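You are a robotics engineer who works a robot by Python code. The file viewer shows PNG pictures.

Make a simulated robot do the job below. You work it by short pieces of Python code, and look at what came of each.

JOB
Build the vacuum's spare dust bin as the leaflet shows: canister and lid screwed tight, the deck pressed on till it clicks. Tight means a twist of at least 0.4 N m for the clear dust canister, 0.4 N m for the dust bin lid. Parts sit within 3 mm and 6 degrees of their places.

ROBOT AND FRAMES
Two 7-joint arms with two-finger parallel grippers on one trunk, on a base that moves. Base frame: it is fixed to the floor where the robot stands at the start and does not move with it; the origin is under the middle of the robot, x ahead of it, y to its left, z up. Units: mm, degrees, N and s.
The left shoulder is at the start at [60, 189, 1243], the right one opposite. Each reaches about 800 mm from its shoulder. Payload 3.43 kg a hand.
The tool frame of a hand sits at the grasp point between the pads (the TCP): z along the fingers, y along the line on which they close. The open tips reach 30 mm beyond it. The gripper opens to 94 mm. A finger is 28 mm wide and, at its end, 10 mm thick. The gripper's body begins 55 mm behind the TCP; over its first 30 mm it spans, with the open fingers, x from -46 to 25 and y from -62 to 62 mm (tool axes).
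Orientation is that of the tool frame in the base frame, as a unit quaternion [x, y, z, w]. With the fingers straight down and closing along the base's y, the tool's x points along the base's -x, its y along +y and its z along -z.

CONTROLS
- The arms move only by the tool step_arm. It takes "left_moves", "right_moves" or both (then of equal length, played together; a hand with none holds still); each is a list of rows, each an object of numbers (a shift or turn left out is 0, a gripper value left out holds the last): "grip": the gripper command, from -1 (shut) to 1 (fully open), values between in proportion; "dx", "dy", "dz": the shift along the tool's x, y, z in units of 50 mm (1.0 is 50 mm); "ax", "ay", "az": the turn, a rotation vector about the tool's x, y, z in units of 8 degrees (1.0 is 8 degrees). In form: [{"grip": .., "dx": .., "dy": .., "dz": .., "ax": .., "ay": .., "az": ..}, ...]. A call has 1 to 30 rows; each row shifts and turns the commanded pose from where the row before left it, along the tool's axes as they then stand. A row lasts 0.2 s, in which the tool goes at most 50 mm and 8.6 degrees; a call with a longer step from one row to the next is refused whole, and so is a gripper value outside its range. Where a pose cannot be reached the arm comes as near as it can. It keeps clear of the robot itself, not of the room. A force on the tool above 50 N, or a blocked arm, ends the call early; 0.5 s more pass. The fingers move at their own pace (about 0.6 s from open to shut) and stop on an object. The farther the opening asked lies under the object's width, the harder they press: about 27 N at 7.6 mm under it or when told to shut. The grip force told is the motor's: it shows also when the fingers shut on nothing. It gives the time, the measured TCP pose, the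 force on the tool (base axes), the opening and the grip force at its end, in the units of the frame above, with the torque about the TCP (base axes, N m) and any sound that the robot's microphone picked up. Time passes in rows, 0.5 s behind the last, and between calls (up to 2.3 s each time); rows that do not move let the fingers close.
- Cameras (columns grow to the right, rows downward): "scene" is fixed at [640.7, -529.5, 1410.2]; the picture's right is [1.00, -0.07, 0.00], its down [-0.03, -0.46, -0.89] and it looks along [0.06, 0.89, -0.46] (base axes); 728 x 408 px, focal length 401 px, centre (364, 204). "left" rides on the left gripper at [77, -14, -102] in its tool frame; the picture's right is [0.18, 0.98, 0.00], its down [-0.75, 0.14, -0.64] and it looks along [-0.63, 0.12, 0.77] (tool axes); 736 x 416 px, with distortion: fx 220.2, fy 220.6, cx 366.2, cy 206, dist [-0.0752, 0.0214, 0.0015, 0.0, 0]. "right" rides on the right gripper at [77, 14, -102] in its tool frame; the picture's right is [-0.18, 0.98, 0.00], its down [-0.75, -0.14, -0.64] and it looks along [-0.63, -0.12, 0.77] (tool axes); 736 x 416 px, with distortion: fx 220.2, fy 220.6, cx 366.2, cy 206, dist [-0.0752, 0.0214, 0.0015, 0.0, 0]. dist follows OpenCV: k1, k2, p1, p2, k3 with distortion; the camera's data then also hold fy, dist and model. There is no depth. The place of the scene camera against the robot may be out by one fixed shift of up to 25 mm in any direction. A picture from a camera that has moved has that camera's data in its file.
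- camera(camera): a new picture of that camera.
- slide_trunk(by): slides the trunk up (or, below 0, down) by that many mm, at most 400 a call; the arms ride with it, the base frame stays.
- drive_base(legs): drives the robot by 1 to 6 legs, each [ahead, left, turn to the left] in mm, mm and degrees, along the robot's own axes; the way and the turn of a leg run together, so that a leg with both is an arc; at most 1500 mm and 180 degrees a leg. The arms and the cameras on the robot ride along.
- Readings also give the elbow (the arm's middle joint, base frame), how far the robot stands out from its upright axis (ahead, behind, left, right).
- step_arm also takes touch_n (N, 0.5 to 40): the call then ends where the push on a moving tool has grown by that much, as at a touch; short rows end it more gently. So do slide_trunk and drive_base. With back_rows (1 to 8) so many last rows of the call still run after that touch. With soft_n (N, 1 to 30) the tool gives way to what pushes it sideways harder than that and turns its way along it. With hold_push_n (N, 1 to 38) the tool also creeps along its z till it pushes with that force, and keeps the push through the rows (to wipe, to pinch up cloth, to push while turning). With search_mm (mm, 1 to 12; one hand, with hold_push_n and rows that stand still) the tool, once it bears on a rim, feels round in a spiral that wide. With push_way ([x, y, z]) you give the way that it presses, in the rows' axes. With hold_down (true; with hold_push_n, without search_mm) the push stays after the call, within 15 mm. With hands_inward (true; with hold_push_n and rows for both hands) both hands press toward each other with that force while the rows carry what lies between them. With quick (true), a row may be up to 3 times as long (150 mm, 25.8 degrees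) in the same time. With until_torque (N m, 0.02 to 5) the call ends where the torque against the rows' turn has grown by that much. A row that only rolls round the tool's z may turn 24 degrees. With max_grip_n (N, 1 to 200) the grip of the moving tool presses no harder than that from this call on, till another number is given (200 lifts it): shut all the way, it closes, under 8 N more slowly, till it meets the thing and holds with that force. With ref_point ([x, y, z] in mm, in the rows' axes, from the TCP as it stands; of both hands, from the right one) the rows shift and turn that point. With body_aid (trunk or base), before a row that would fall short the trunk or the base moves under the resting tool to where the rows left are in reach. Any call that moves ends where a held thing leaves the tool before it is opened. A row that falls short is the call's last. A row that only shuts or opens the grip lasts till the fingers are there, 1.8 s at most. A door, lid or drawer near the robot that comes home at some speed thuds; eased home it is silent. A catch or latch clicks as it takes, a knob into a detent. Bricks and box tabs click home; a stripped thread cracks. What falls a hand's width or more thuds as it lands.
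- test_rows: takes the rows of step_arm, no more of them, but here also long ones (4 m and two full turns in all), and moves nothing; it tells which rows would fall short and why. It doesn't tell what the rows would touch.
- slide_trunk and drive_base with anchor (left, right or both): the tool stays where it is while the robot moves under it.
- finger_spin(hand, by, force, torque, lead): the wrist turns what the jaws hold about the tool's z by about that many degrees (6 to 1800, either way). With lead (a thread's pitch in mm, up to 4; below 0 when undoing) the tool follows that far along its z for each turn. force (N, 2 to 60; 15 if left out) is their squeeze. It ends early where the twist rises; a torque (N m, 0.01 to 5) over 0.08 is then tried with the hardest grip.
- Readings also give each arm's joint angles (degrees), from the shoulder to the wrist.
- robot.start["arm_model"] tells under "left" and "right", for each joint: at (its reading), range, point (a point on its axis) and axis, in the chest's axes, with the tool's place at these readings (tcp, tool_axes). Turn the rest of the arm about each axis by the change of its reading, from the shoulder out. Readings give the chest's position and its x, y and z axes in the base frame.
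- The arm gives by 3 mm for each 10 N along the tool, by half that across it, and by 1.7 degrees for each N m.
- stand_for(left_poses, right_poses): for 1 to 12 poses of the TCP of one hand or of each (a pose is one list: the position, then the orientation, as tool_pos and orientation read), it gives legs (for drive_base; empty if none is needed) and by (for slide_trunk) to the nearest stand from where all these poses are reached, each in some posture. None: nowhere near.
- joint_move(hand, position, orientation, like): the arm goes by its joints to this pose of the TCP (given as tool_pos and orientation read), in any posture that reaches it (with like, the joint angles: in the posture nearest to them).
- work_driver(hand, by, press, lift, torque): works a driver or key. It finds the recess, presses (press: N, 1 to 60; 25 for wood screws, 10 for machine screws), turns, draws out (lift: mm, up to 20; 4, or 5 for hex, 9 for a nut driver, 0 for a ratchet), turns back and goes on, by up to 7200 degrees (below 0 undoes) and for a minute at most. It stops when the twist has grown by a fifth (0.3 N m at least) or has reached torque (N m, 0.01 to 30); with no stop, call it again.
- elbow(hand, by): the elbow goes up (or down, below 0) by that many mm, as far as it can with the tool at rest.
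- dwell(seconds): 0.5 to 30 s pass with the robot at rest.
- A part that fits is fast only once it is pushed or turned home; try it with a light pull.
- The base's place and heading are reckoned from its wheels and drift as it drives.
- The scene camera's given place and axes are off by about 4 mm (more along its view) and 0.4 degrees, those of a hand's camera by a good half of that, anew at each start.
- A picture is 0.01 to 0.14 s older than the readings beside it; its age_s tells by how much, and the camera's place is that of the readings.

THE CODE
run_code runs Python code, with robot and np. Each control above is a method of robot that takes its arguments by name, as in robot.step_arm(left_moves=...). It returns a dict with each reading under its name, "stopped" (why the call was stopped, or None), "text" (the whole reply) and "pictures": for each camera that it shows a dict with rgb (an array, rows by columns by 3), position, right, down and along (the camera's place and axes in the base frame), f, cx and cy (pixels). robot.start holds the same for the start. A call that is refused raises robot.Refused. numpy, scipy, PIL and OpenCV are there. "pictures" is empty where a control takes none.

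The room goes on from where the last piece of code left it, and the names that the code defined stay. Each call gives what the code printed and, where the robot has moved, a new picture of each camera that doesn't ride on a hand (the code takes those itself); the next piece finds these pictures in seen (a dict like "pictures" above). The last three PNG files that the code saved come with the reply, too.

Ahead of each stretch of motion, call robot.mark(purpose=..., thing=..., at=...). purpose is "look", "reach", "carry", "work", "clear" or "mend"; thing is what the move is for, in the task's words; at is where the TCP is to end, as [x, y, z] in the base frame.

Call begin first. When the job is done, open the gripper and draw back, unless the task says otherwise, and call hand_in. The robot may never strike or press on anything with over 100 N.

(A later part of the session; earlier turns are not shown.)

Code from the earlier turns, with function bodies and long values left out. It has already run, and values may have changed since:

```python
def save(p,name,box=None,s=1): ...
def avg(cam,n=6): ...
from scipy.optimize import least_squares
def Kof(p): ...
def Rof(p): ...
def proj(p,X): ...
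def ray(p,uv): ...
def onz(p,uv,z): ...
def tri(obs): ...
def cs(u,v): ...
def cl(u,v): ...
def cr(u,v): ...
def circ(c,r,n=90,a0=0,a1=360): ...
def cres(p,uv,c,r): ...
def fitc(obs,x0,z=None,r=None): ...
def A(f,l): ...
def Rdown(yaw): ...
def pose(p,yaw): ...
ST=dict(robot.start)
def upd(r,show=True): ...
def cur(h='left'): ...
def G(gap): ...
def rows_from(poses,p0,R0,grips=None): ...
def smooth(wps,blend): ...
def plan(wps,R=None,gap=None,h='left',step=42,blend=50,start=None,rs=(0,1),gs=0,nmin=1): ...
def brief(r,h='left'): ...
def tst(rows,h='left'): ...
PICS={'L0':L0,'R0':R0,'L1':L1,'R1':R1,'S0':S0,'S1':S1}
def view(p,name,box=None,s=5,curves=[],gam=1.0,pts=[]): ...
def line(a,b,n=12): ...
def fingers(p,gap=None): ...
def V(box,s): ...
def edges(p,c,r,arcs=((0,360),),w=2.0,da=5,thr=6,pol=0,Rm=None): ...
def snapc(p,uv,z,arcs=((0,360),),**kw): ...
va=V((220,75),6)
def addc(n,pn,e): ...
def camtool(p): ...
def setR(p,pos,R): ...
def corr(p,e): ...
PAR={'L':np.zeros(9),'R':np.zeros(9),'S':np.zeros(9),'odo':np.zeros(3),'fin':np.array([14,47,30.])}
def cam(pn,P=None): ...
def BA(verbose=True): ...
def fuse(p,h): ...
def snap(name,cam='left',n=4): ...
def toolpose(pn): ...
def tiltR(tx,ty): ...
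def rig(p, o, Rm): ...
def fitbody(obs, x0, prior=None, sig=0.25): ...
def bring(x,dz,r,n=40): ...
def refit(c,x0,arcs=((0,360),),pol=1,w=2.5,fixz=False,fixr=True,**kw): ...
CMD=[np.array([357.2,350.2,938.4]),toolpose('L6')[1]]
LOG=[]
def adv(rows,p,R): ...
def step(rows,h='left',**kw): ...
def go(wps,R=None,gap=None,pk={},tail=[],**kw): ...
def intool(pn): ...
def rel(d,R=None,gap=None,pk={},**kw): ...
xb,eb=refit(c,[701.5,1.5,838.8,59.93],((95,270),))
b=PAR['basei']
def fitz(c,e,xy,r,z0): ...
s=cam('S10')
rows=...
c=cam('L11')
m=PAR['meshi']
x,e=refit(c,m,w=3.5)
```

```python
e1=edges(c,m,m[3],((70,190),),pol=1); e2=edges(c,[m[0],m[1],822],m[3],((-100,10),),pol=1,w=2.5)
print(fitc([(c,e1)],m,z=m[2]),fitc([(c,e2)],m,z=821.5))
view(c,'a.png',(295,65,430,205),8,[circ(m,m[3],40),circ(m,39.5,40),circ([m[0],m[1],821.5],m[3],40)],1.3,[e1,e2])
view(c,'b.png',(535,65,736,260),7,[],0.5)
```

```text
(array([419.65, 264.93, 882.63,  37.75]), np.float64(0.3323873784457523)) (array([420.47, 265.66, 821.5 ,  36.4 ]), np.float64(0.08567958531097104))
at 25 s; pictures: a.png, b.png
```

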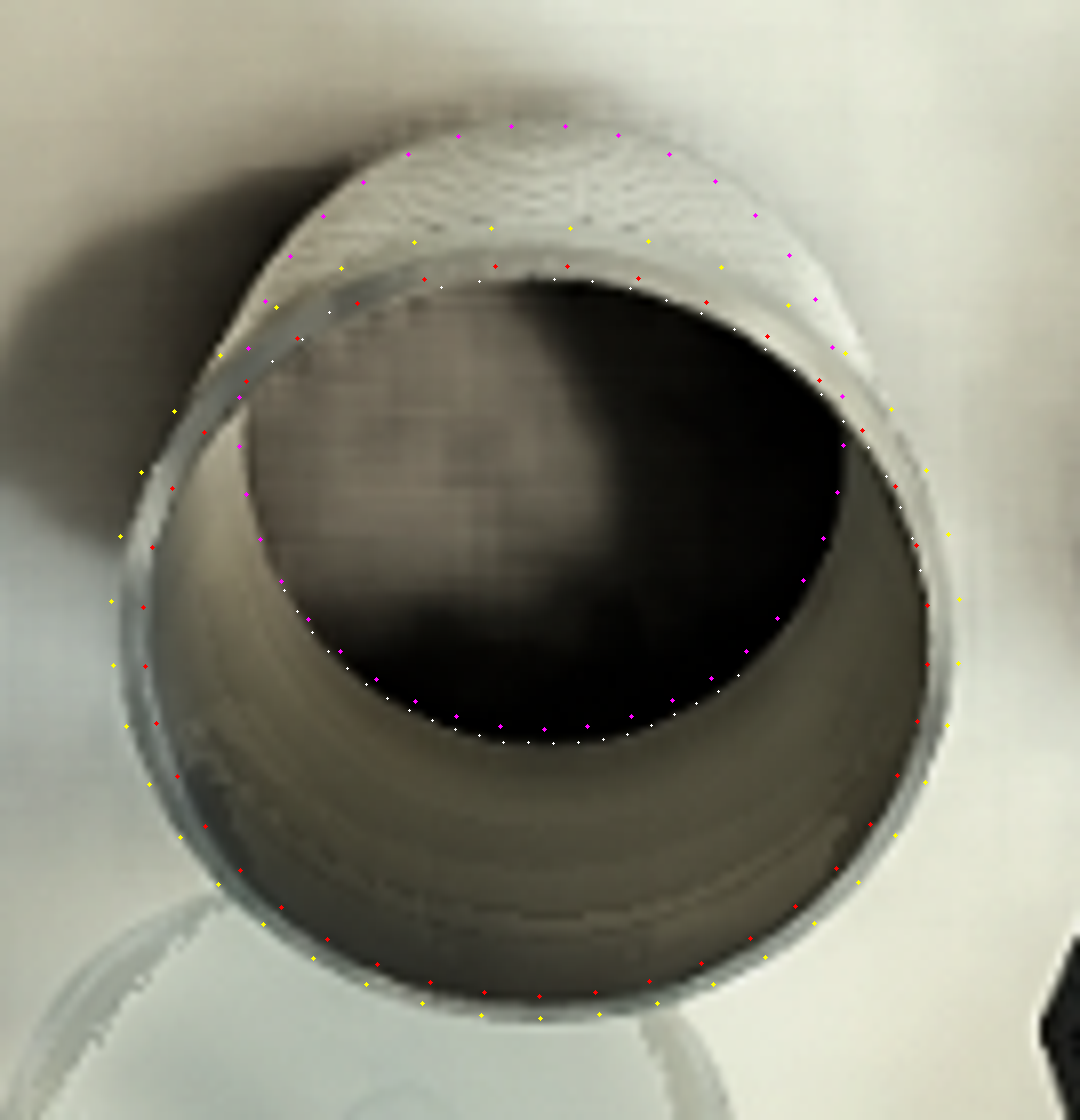

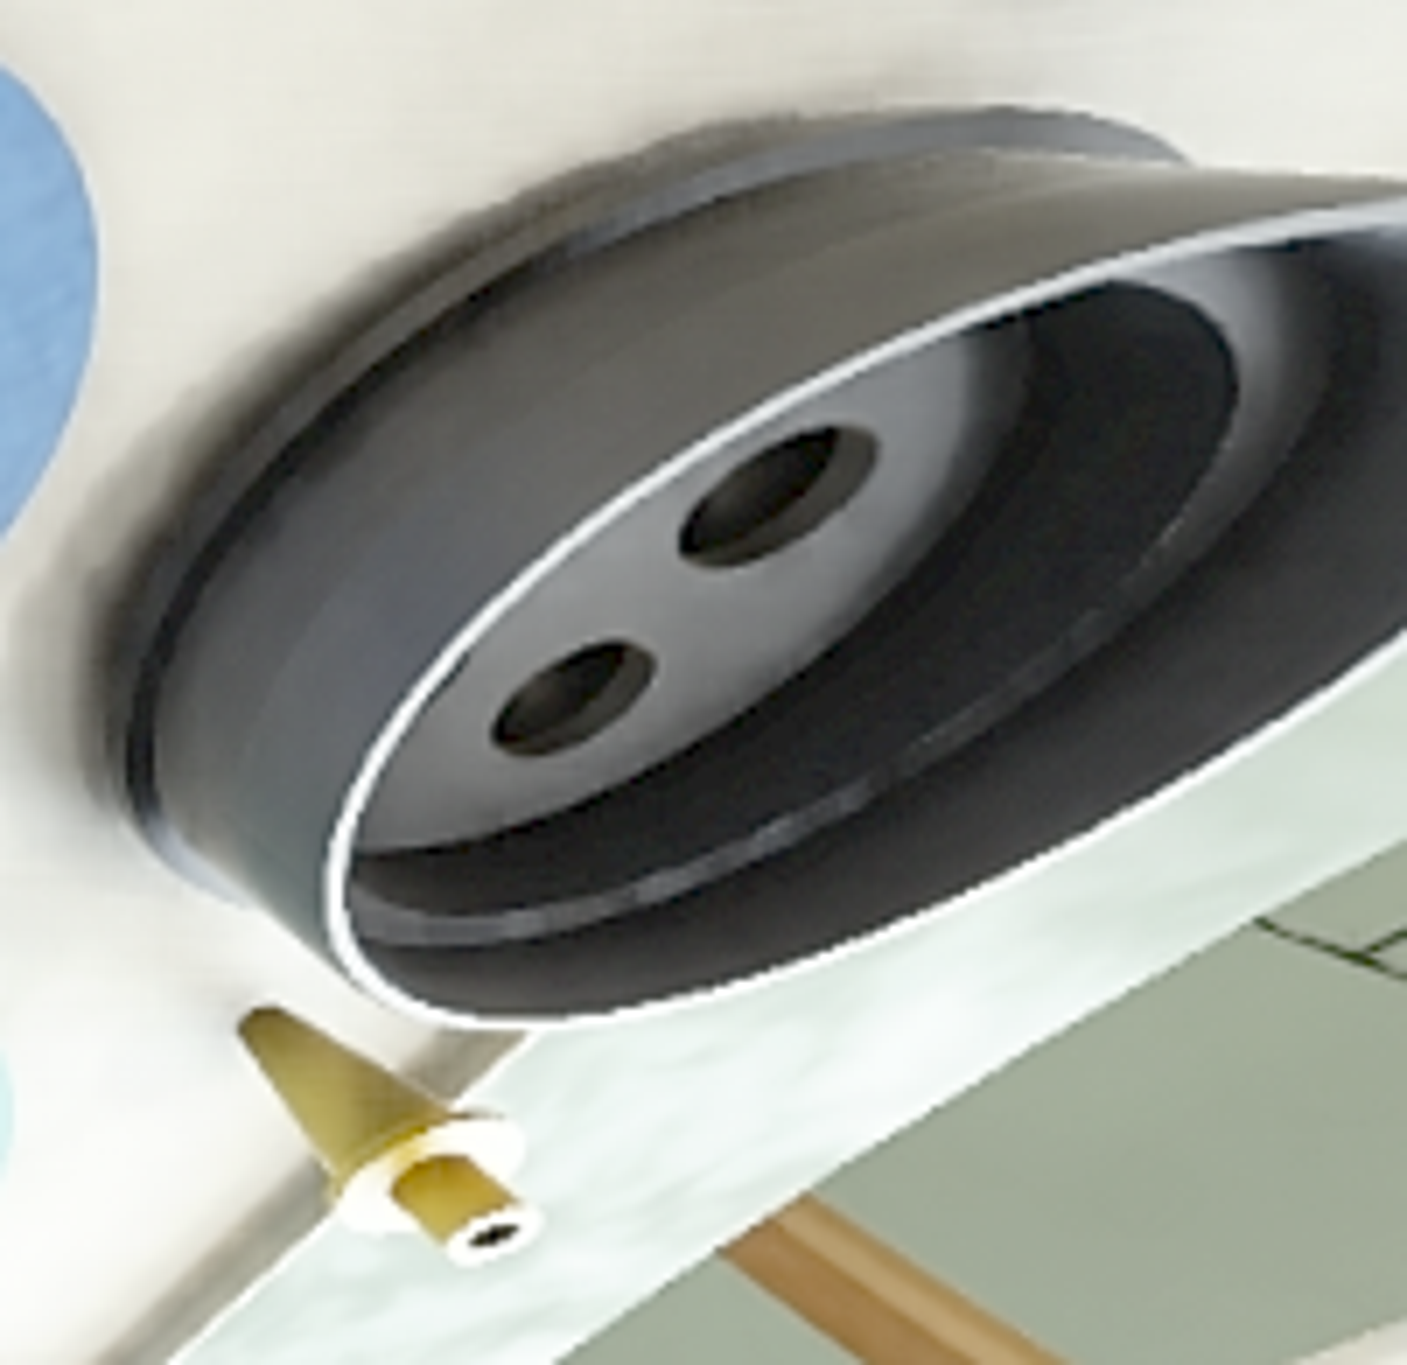

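```python
CMD[1]=Rdown(-47.7)
r=rel([[-1.1,-1.8,-15],[-1.1,-1.8,-41]],pk=dict(step=14),touch_n=5)
snap('L12'); c=cam('L12'); tp=toolpose('L12')[0]
x,e=refit(c,[419.5,265.7,882,36.4],((70,190),(-100,10)),w=2); print(x[:3]-tp)
view(c,'a.png',(230,80,500,260),5,[circ(x,x[3],40)],1,[e])
if r['stopped'] is None and np.linalg.norm((x[:3]-tp)[:2])<2.5 and len(e)>35: step([dict(grip=-1)])
```

```text
t 27.5 pos [419.3 264.5 894.8] yaw -47.54 lean(xy) -0.10 0.05 F [-0.2, -0.2, -1.3] M [0.01, 0.0, 0.01] gap 93.8 gf 0.0 q [58.6, 27.2, 54.9, 101.3, 1.2, -3.4, -107.4] chest [227.4, -142.1, 1243.1] STOP None
   >> left joints allow a turn about the tool's z of: [230.0, -360.0]
   meas-cmd [ 2.2 -0.2  0.8] [0.05 0.1  0.16]
L12 fused [419.37 264.05 894.9 ] diff [ 0.14 -0.91  0.19]
refit [418.91 266.55 882.83  36.4 ] rms 0.28 42
[ -0.46   2.5  -12.07]
at 28 s; pictures: scene, a.png
```

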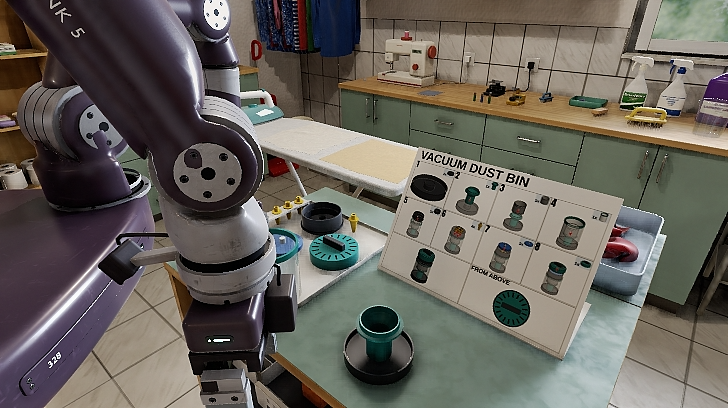

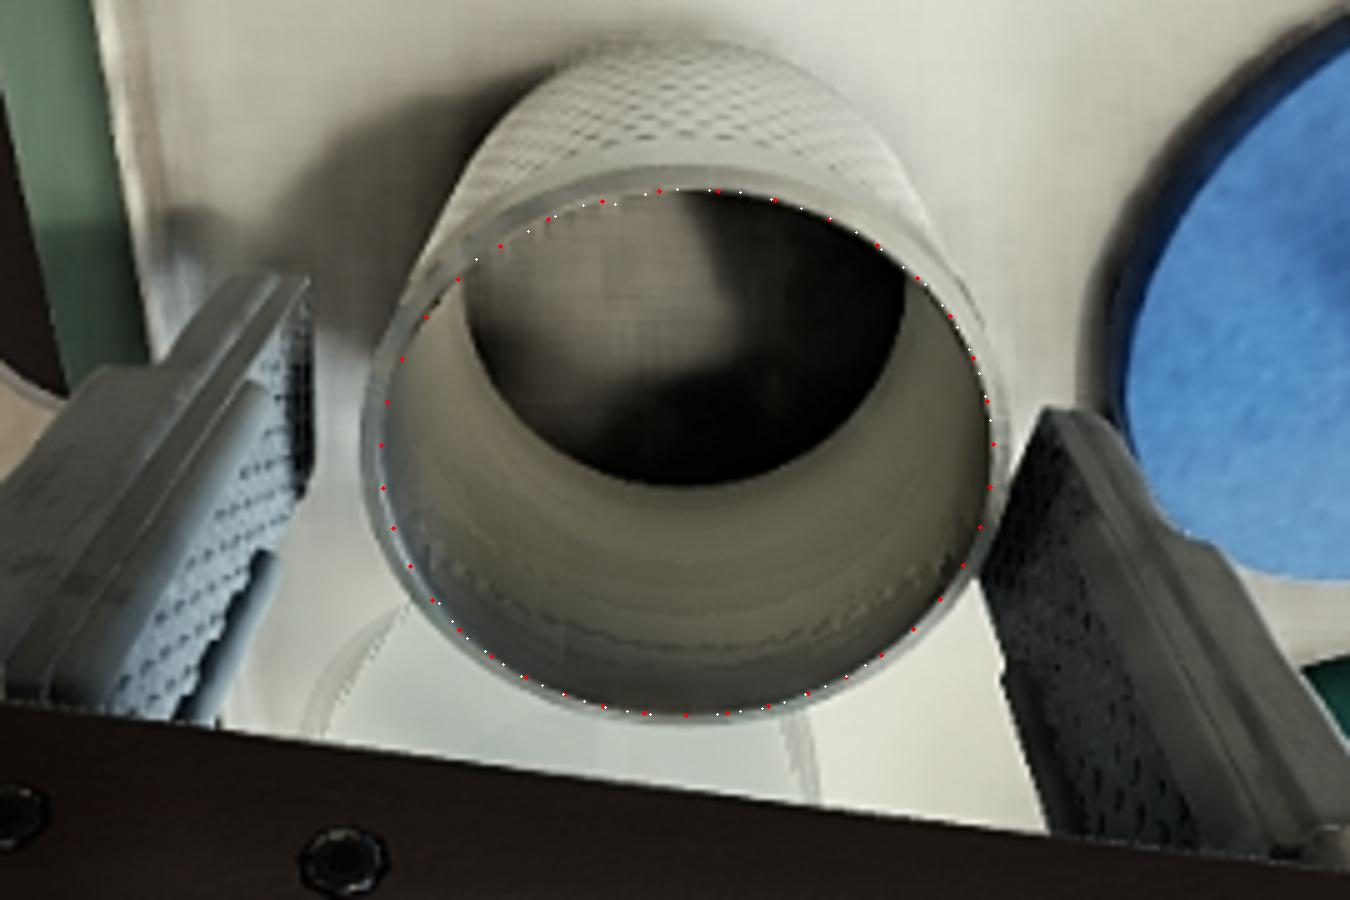

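```python
step([dict(grip=-1)]); assert 73<ST['left_finger_gap']<83
robot.mark(purpose='carry',thing='mesh shroud',at=[701,-1,967])
p=CMD[0]
rows=plan([[p[0],p[1]+2,1062],[620,80,1062],[700.5,-4.5,1030],[700.5,-4.5,988]],None,start=tuple(CMD),blend=40); tst(rows)
step(rows)
snap('L13'); snap('S13','scene'); snap('R13','right'); c=cam('L13')
view(c,'a.png',(230,30,500,260),5,[],.8)
view(cam('S13'),'b.png',(335,260,425,392),9,[],0.7)
```

```text
t 28.5 pos [420.1 263.5 895.5] yaw -47.65 lean(xy) -0.35 -0.22 F [0.0, -0.2, -0.2] M [0.01, -0.02, 0.03] gap 76.7 gf 27.2 q [58.4, 27.3, 54.7, 101.2, 1.5, -3.0, -107.6] chest [227.5, -142.1, 1243.1] STOP None
   >> left_mean force: [-0.11, 0.15, -0.02]
   >> right_mean force: [-0.01, -0.23, 0.03]
   >> left joints allow a turn about the tool's z of: [230.0, -360.0]
   meas-cmd [ 3.  -1.2  1.5] [-0.22  0.35  0.05]
16 every row is in reach
t 32.1 pos [700.2  -5.1 989.5] yaw -47.80 lean(xy) -0.10 0.05 F [0.1, 0.3, -0.6] M [0.06, 0.0, 0.0] gap 76.7 gf 26.8 q [-7.1, 36.4, 26.3, 87.4, 0.0, 29.9, -40.8] chest [229.2, -142.4, 1244.4] STOP None
   >> left joints allow a turn about the tool's z of: [130.0, -210.0]
   meas-cmd [-0.3 -0.6  1.5] [ 0.05  0.1  -0.1 ]
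L13 fused [699.79  -4.67 989.95] diff [-0.82  0.86  0.89]
R13 fused [ 555.54 -263.06 1097.87] diff [ 1.27 -1.73  0.95]
at 32 s; pictures: scene, a.png, b.png
```

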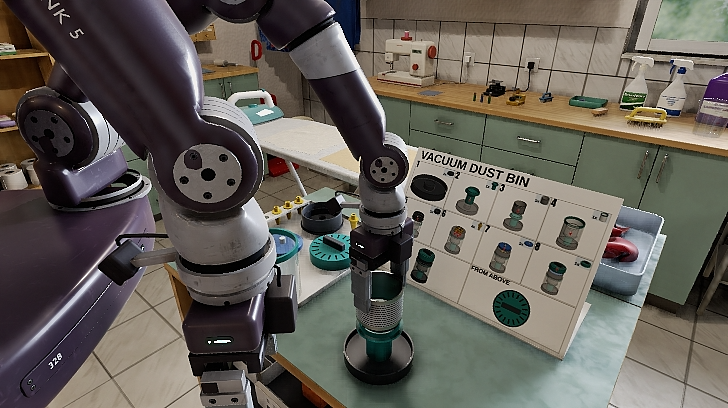

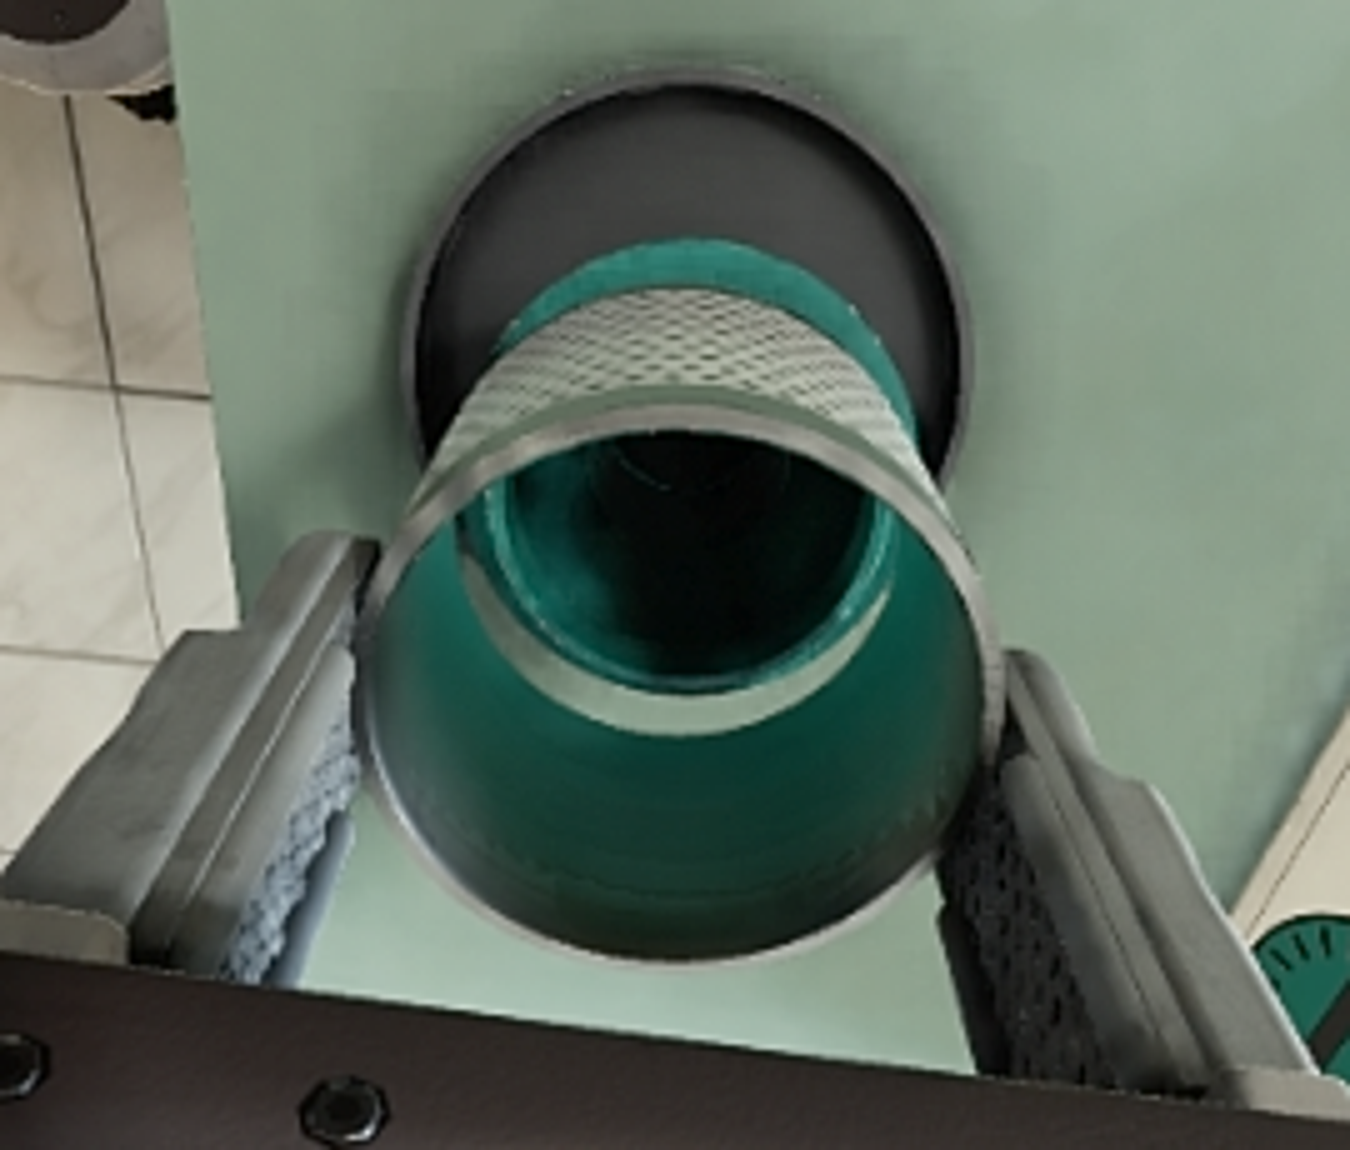

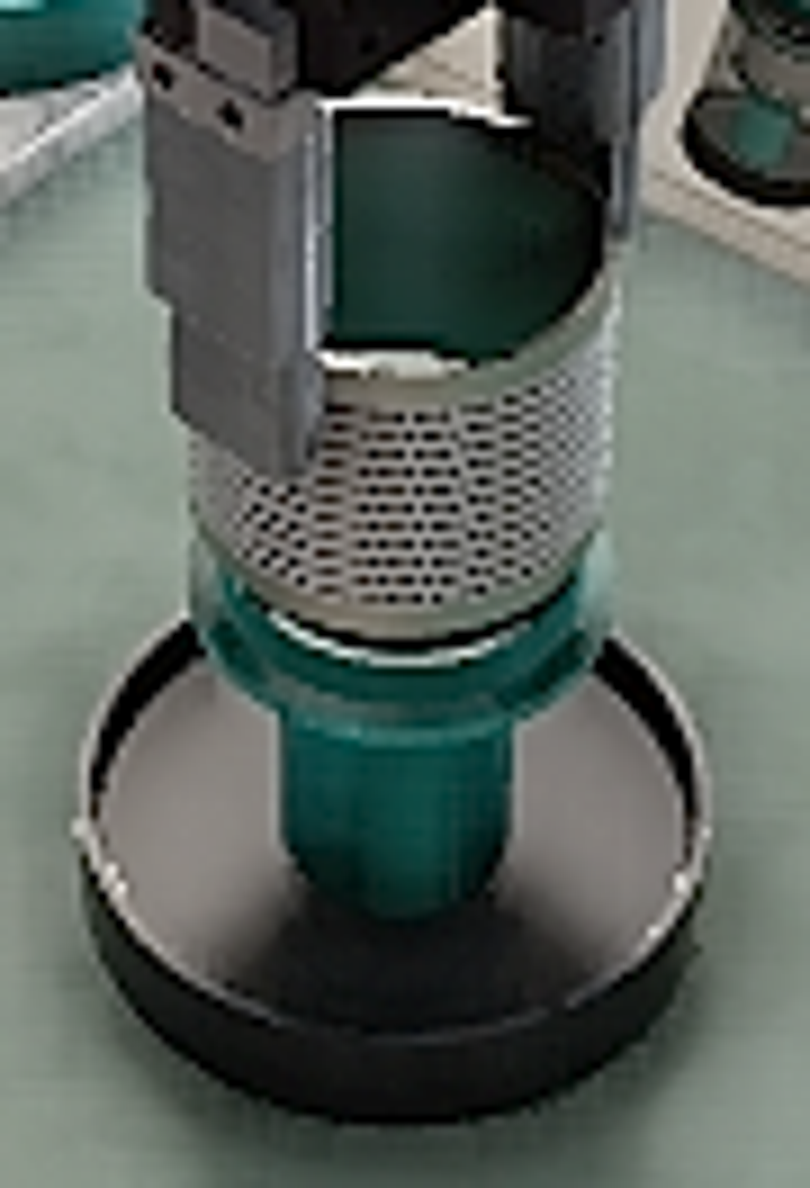

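```python
v=V((230,30),5); tp=toolpose('L13')[0]
eb=snapc(c,A(v,[(415,370),(455,220),(560,115),(690,84),(830,125),(925,230),(960,370),(945,455)]),839,((35,240),),pol=1)
xb=fitc([(c,eb)],[701,-1,839,60],r=59.93)[0]; print('base',xb)
zf=xb[2]-13.3+77
e1=snapc(c,A(v,[(500,340),(580,265),(695,236),(810,272),(895,365)]),zf-10,((80,200),))
e2=snapc(c,A(v,[(530,620),(600,672),(690,694),(780,677),(850,620)]),zf,((-100,10),),pol=1)
e3=snapc(c,A(v,[(470,600),(540,690),(670,736),(790,708),(880,610)]),tp[2]-73.5,((-120,30),),pol=-1)
e4=snapc(c,A(v,[(500,360),(580,302),(680,285),(790,315),(870,380)]),tp[2]-73.5,((85,190),),pol=-1)
# funnel radii from earlier close picture
c7=cam('L7'); f7=[357.88,347.62,898.75]
print(fitc([(c7,edges(c7,f7,34.4,((-40,40),(140,220)),w=1.5))],f7+[34.4],z=f7[2]))
print(fitc([(c7,edges(c7,[f7[0],f7[1],888],41,((70,290),),w=2.5,pol=1))],f7+[41]))
for z in (889,887,885): print(fitc([(c7,edges(c7,[f7[0],f7[1],888],41,((70,290),),w=2.5,pol=1))],f7+[41],z=z))
```

```text
snapc [700.36  -1.3  839.    59.81] rms 0.13 40
base [700.48  -1.39 838.49  59.93]
snapc [700.39  -1.76 892.19  41.42] rms 0.20 23
snapc [698.02   0.33 902.19  39.82] rms 0.07 22
snapc [699.29  -3.29 916.45  36.55] rms 0.19 30
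snapc [701.25  -5.03 916.45  41.32] rms 0.26 21
(array([357.85, 347.56, 898.75,  34.14]), np.float64(0.12428010944295348))
(array([354.55, 347.09, 894.69,  39.09]), np.float64(0.4398603274399602))
(array([358.06, 347.73, 889.  ,  41.07]), np.float64(0.4398590196998754))
(array([359.3 , 347.96, 887.  ,  41.76]), np.float64(0.4398609908444344))
(array([360.54, 348.18, 885.  ,  42.45]), np.float64(0.4398566080842064))
at 32 s; pictures: none, as the robot has not moved
```

```python
print(fitc([(c,np.vstack([e1,e2]))],[700,-1,891,41],z=891))
r=rel([[1.1,1.6,-6],[1.1,1.6,-30]],pk=dict(step=4.5,blend=2),touch_n=4)
snap('L14'); snap('S14','scene'); c=cam('L14')
xb,eb=refit(c,[700.5,-1.4,838.8,59.93],((45,220),)); print(toolpose('L14')[0]-xb[:3])
view(c,'a.png',(230,30,500,260),4,[],.8)
view(cam('S14'),'b.png',(335,260,425,392),7,[],0.7)
```

```text
(array([701.24,  -2.3 , 891.  ,  42.14]), np.float64(0.20461377800745328))
t 34.1 pos [700.6  -2.3 968.8] yaw -47.80 lean(xy) -0.10 0.05 F [-0.2, -0.3, 0.2] M [0.0, -0.05, -0.03] gap 76.6 gf 27.2 q [-6.9, 39.3, 27.2, 85.8, 0.0, 27.8, -41.0] chest [229.2, -142.6, 1244.3] STOP stopped in row 8 (left hand): the force on the tool changed by as much as was asked; the commanded pose now lies on the row's line, as far along as the tool got
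   >> left joints allow a turn about the tool's z of: [130.0, -210.0]
   >> stopped in row 8 (left hand): the force on the tool changed by as much as was asked; the commanded pose now lies on the row's line, as far along as the tool got
   (CMD reset)
L14 fused [701.28  -2.77 968.94] diff [ 1.35 -0.93  0.28]
refit [701.16  -1.23 839.96  59.93] rms 0.11 35
[  0.11  -1.54 128.98]
at 34 s; pictures: scene, a.png, b.png
```

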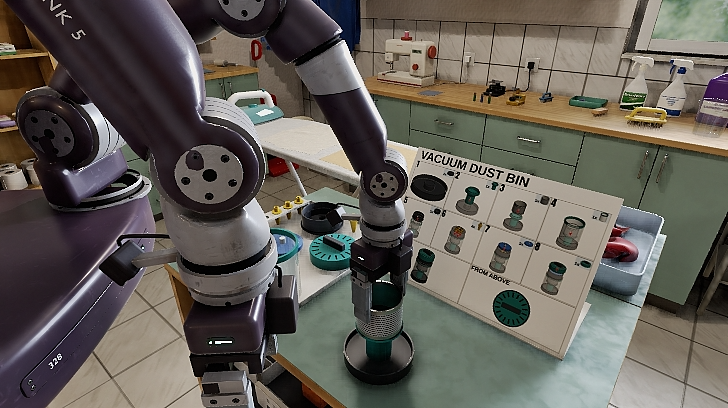

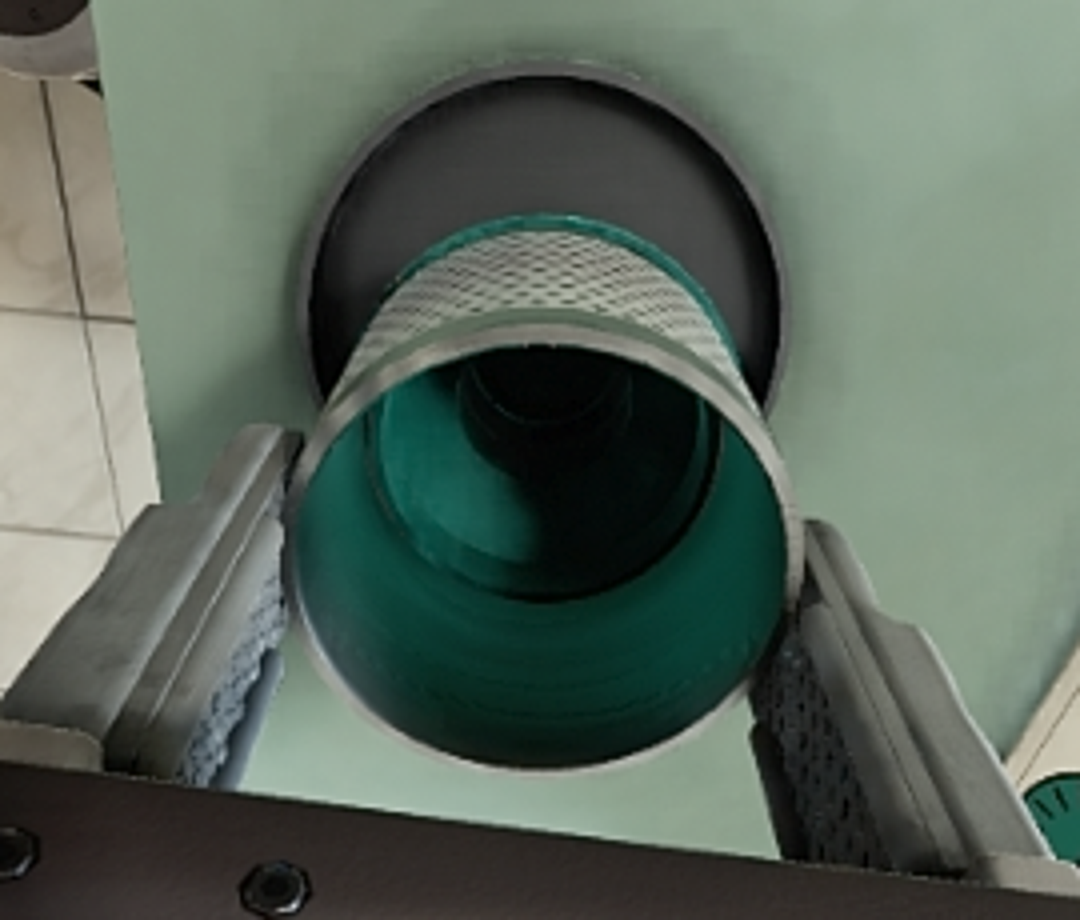

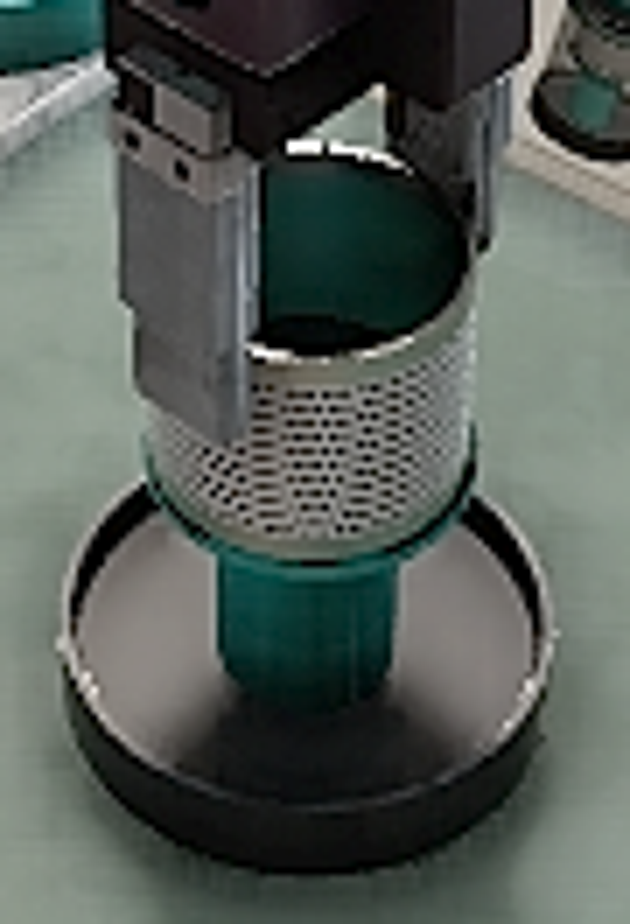

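```python
k0=np.array([493,176,953.])
ims=[]
view(cam('L1'),'a.png',(190,0,345,105),9,[circ(k0,55,60),circ(k0,60,60)],.9)
view(cam('L0'),'b.png',(135,115,245,225),10,[circ(k0,55,60),circ(k0,60,60)],.9)
view(cam('S0'),'c.png',(230,220,310,320),12,[circ(k0,55,60),circ(k0,60,60),circ([k0[0],k0[1],821.5],57.5,60)],.9)
```

```text
at 34 s; pictures: a.png, b.png, c.png
```

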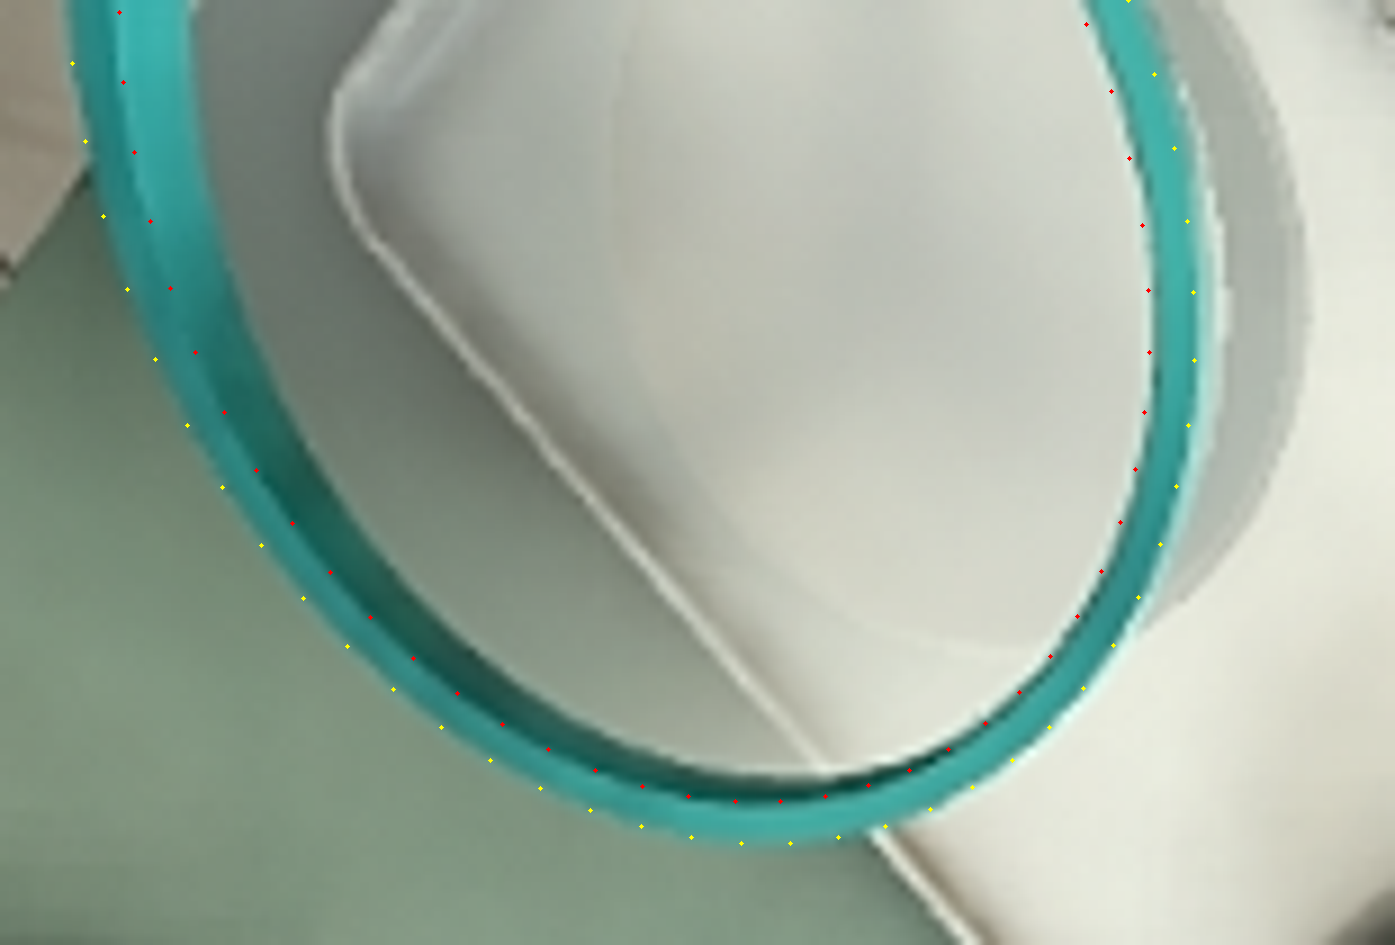

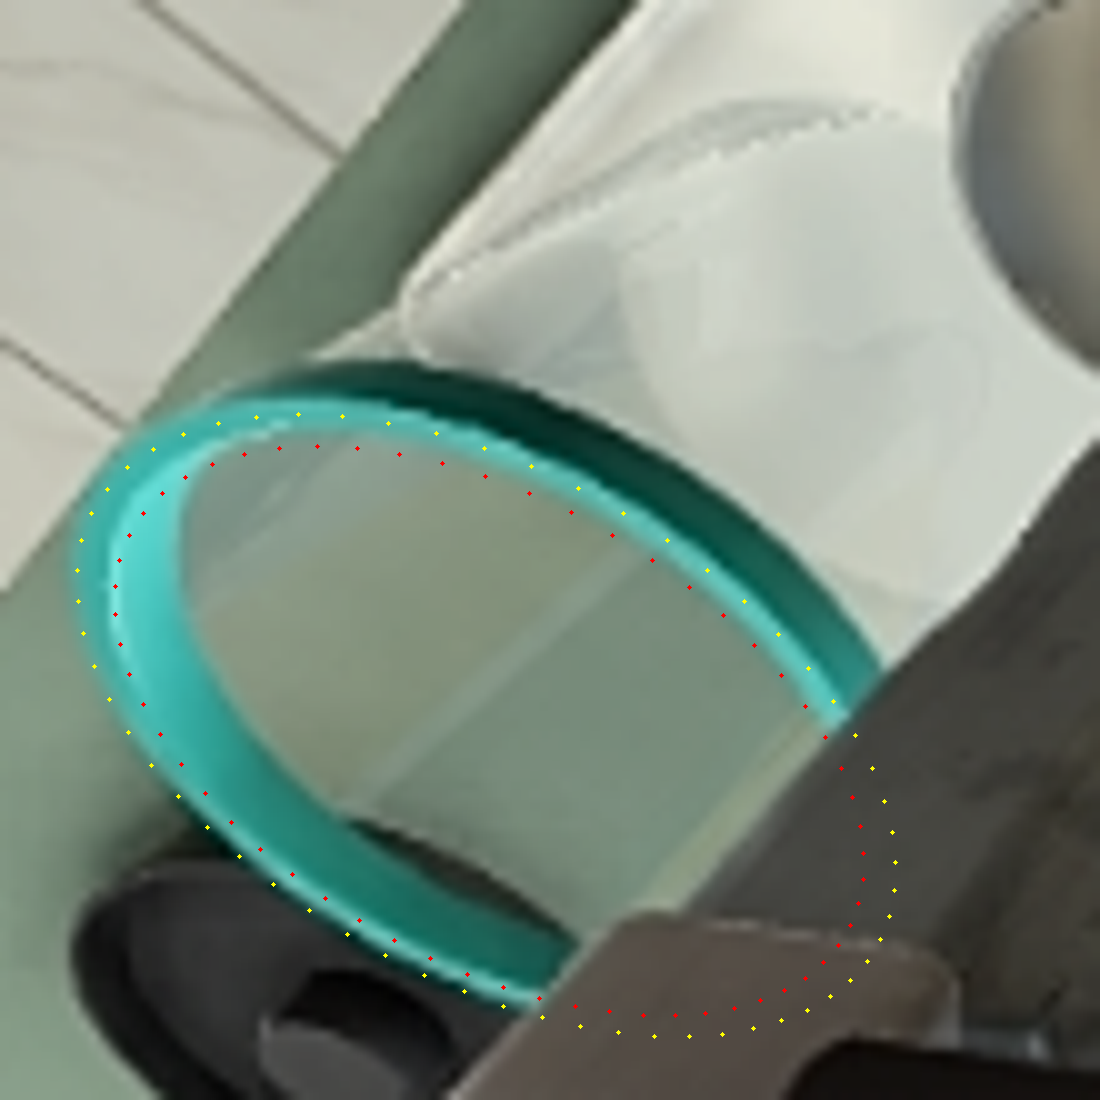

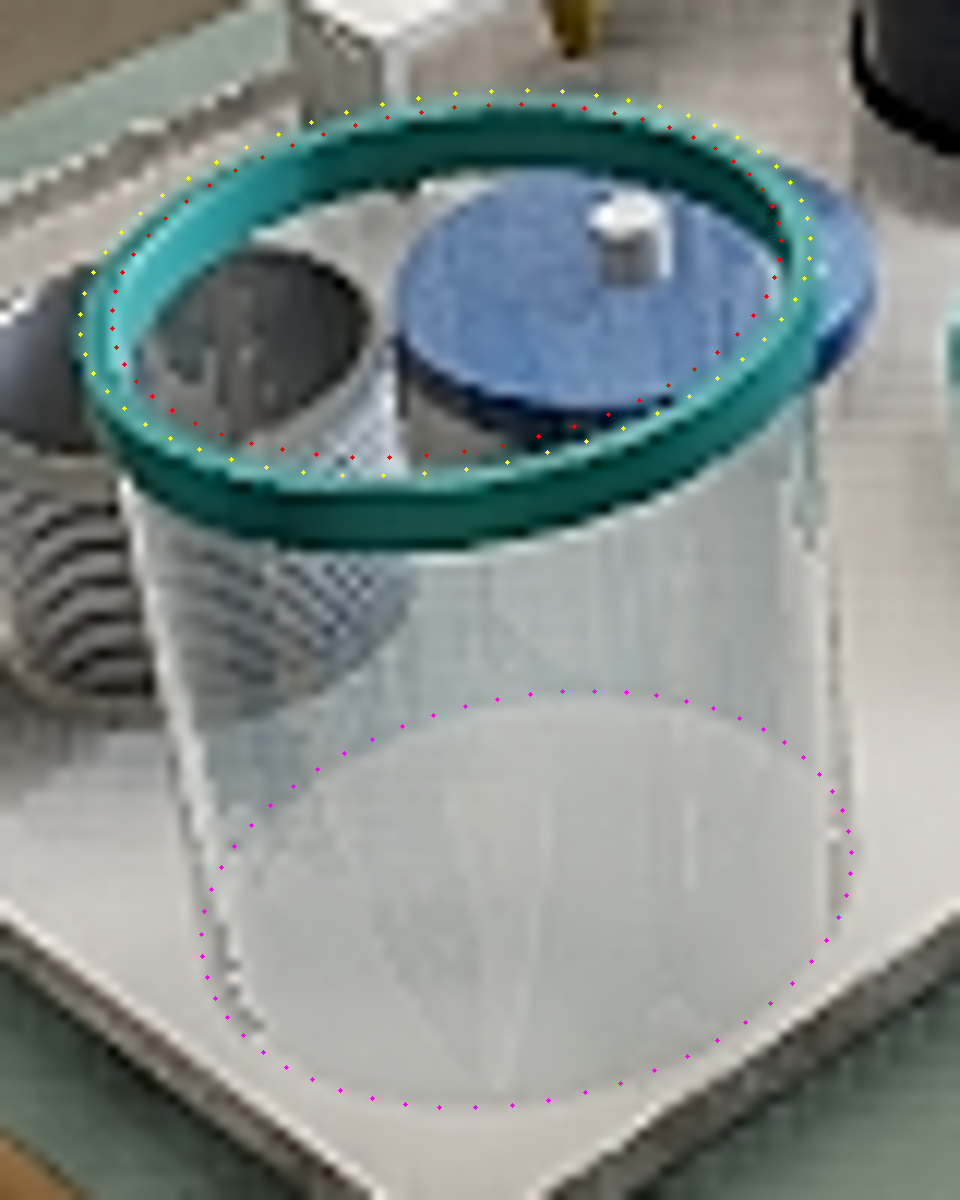

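```python
def step(rows,h='left',**kw):
    off=cur()[0]-CMD[0]
    r=upd(robot.step_arm(**{h+'_moves':rows},**kw),False); brief(r,h)
    if h=='left':
        p,R=cur()
        if r['stopped'] or 'hold_push_n' in kw:
            path=[list(CMD)]
            for row in rows:
                b=path[-1]
                for f in np.linspace(.05,1,20): path.append(adv([{k:v*f for k,v in row.items()}],*b))
            wz=0 if 'hold_push_n' in kw else 1
            d=[np.linalg.norm((q[0]+off-p)*[1,1,wz])+np.degrees((q[1].inv()*R).magnitude()) for q in path]
            CMD[:]=path[int(np.argmin(d))] if r['stopped'] else path[-1]
            if not wz: CMD[0][2]=p[2]-off[2]
            print('   CMD est',CMD[0])
        else:
            CMD[:]=adv(rows,*CMD); print('   meas-cmd',p-CMD[0],np.degrees((R*CMD[1].inv()).as_rotvec()))
        LOG.append((rows,kw,dict(ST),list(CMD)))
    return r
CMD[:]=[np.array([701.6,-2.9,968.3]),Rdown(-47.7)]
robot.mark(purpose='clear',thing='mesh shroud',at=[701,-3,1010])
step([dict(grip=1)])
robot.mark(purpose='reach',thing='clear dust canister',at=[493,176,961])
rows=plan([[701.6,-2.9,1025],[493,176,1025],[493,176,998]],50,72,start=tuple(CMD),blend=25,rs=(.1,1),gs=.25); tst(rows)
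step(rows)
snap('L15'); snap('S15','scene'); snap('R15','right'); c=cam('L15'); k0=np.array([493,176,951.5])
view(c,'a.png',None,2,[circ(k0,55.5,60)],.8)
view(cam('S15'),'b.png',(335,260,425,392),7,[],0.7)
```

```text
t 35.4 pos [701.3  -1.9 968. ] yaw -47.80 lean(xy) -0.15 -0.06 F [-0.6, -0.3, 0.4] M [0.02, 0.02, -0.02] gap 93.7 gf 0.0 q [-6.7, 39.6, 27.1, 85.5, 0.1, 27.9, -41.3] chest [229.1, -142.6, 1244.4] STOP None
   >> left_mean force: [-0.03, 0.14, -0.19]
   >> right_mean force: [0.0, -0.2, 0.04]
   >> left joints allow a turn about the tool's z of: [130.0, -210.0]
   meas-cmd [-0.3  1.  -0.3] [-0.06  0.15 -0.1 ]
16 every row is in reach
t 39.2 pos [493.2 176.7 997.4] yaw 49.69 lean(xy) -0.10 -0.05 F [0.2, 0.1, 0.4] M [-0.02, 0.0, 0.0] gap 71.7 gf 0.1 q [32.0, 11.1, 41.2, 121.1, -0.1, 6.6, 17.7] chest [228.4, -141.9, 1244.0] STOP None
   >> left joints allow a turn about the tool's z of: [350.0, -150.0]
   meas-cmd [ 0.2  0.7 -0.6] [-0.05  0.1  -0.31]
L15 fused [493.48 175.91 997.79] diff [ 0.55 -1.57  0.78]
R15 fused [ 555.36 -262.03 1097.69] diff [ 1.12 -0.46  0.59]
at 39 s; pictures: scene, a.png, b.png
```

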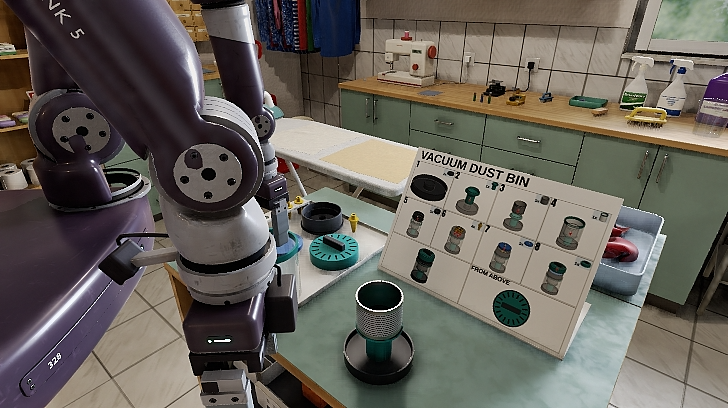

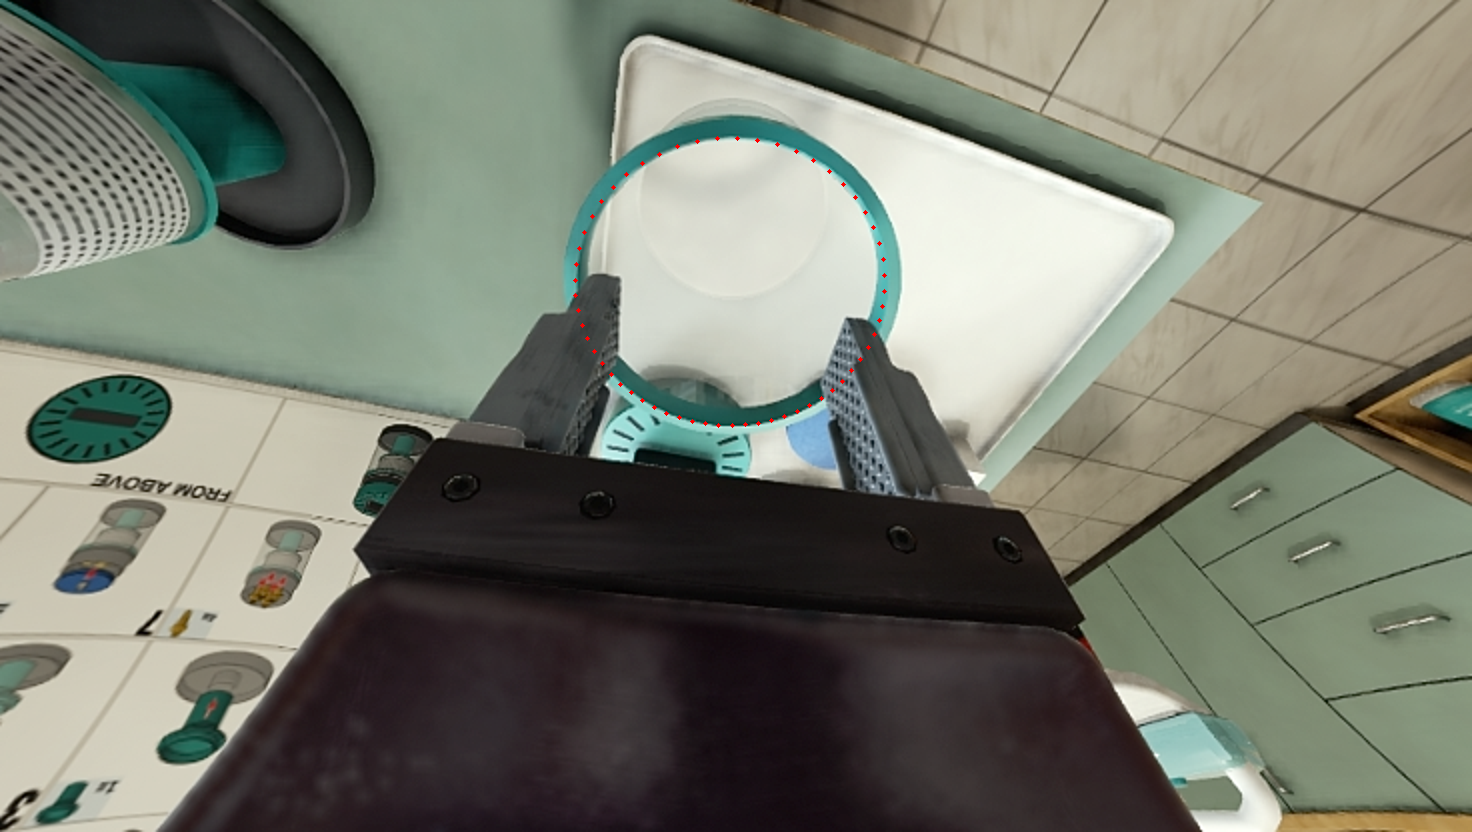

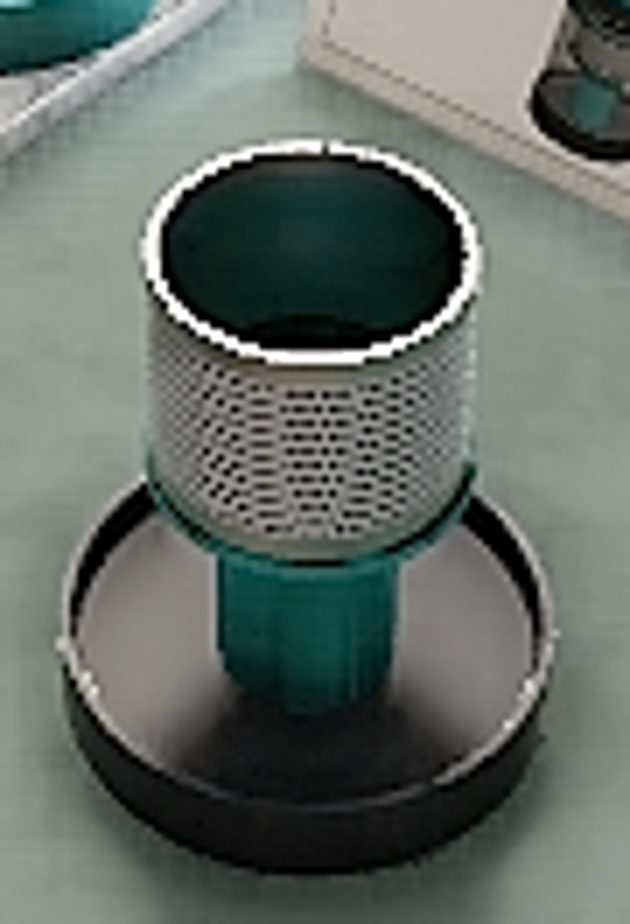

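```python
e1=edges(c,k0,55.5,((185,275),),pol=-1); e2=edges(c,k0,60.5,((20,80),(135,165),(300,320)),pol=1)
x=fitbody([(c,e1,0,55.5),(c,e2,0,60.5)],[*k0,0,0],prior=(np.r_[k0,0,0],np.array([9,9,1,.2,.2]))); kx=x
print(x[:3]-toolpose('L15')[0])
ct=intool('L2')
def onx(p,uv,x):
    d=ray(p,uv); t=(x-p['position'][0])/d[:,0]; return p['position']+d*t[:,None]
print(onx(ct,A(va,[(433,367),(345,357),(300,405),(258,466),(180,474),(110,560),(1313,520),(1385,535),(1465,660),(1525,682),(1600,805)]),13.5))
s=cam('S15'); xb,_=refit(s,[704.5,-3,838.8,59.93],((-20,50),(130,200)),fixz=True,w=1.5); xm,_=refit(s,[705,-3,954.5,36.2],w=1.5,fixz=True,fixr=False)
view(c,'a.png',(230,40,500,260),5,[bring(x,0,55.5,60),bring(x,0,60.5,60),bring(x,-130,55.5,60)],.8,[e1,e2])
im=np.rot90(PICS['L15']['rgb'][170:416,0:230],2); save(np.ascontiguousarray(im),'b.png',None,5)
```

```text
body [492.07 176.6  951.81  -0.89  -0.05] +- [0.1  0.08 0.23 0.34 0.18] rms [0.91, 0.43]
[ -1.41   0.68 -45.98]
[[ 13.5  -47.53  29.81]
 [ 13.5  -56.15  28.92]
 [ 13.5  -56.71  17.09]
 [ 13.5  -56.18   4.64]
 [ 13.5  -61.58   1.38]
 [ 13.5  -61.26 -12.75]
 [ 13.5   47.28  29.41]
 [ 13.5   55.76  29.02]
 [ 13.5   56.23   4.81]
 [ 13.5   61.79   2.64]
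 [ 13.5   61.31 -15.56]]
refit [703.1   -2.95 838.8   59.93] rms 0.16 28
refit [702.57  -2.54 954.5   36.23] rms 0.14 72
at 39 s; pictures: a.png, b.png
```

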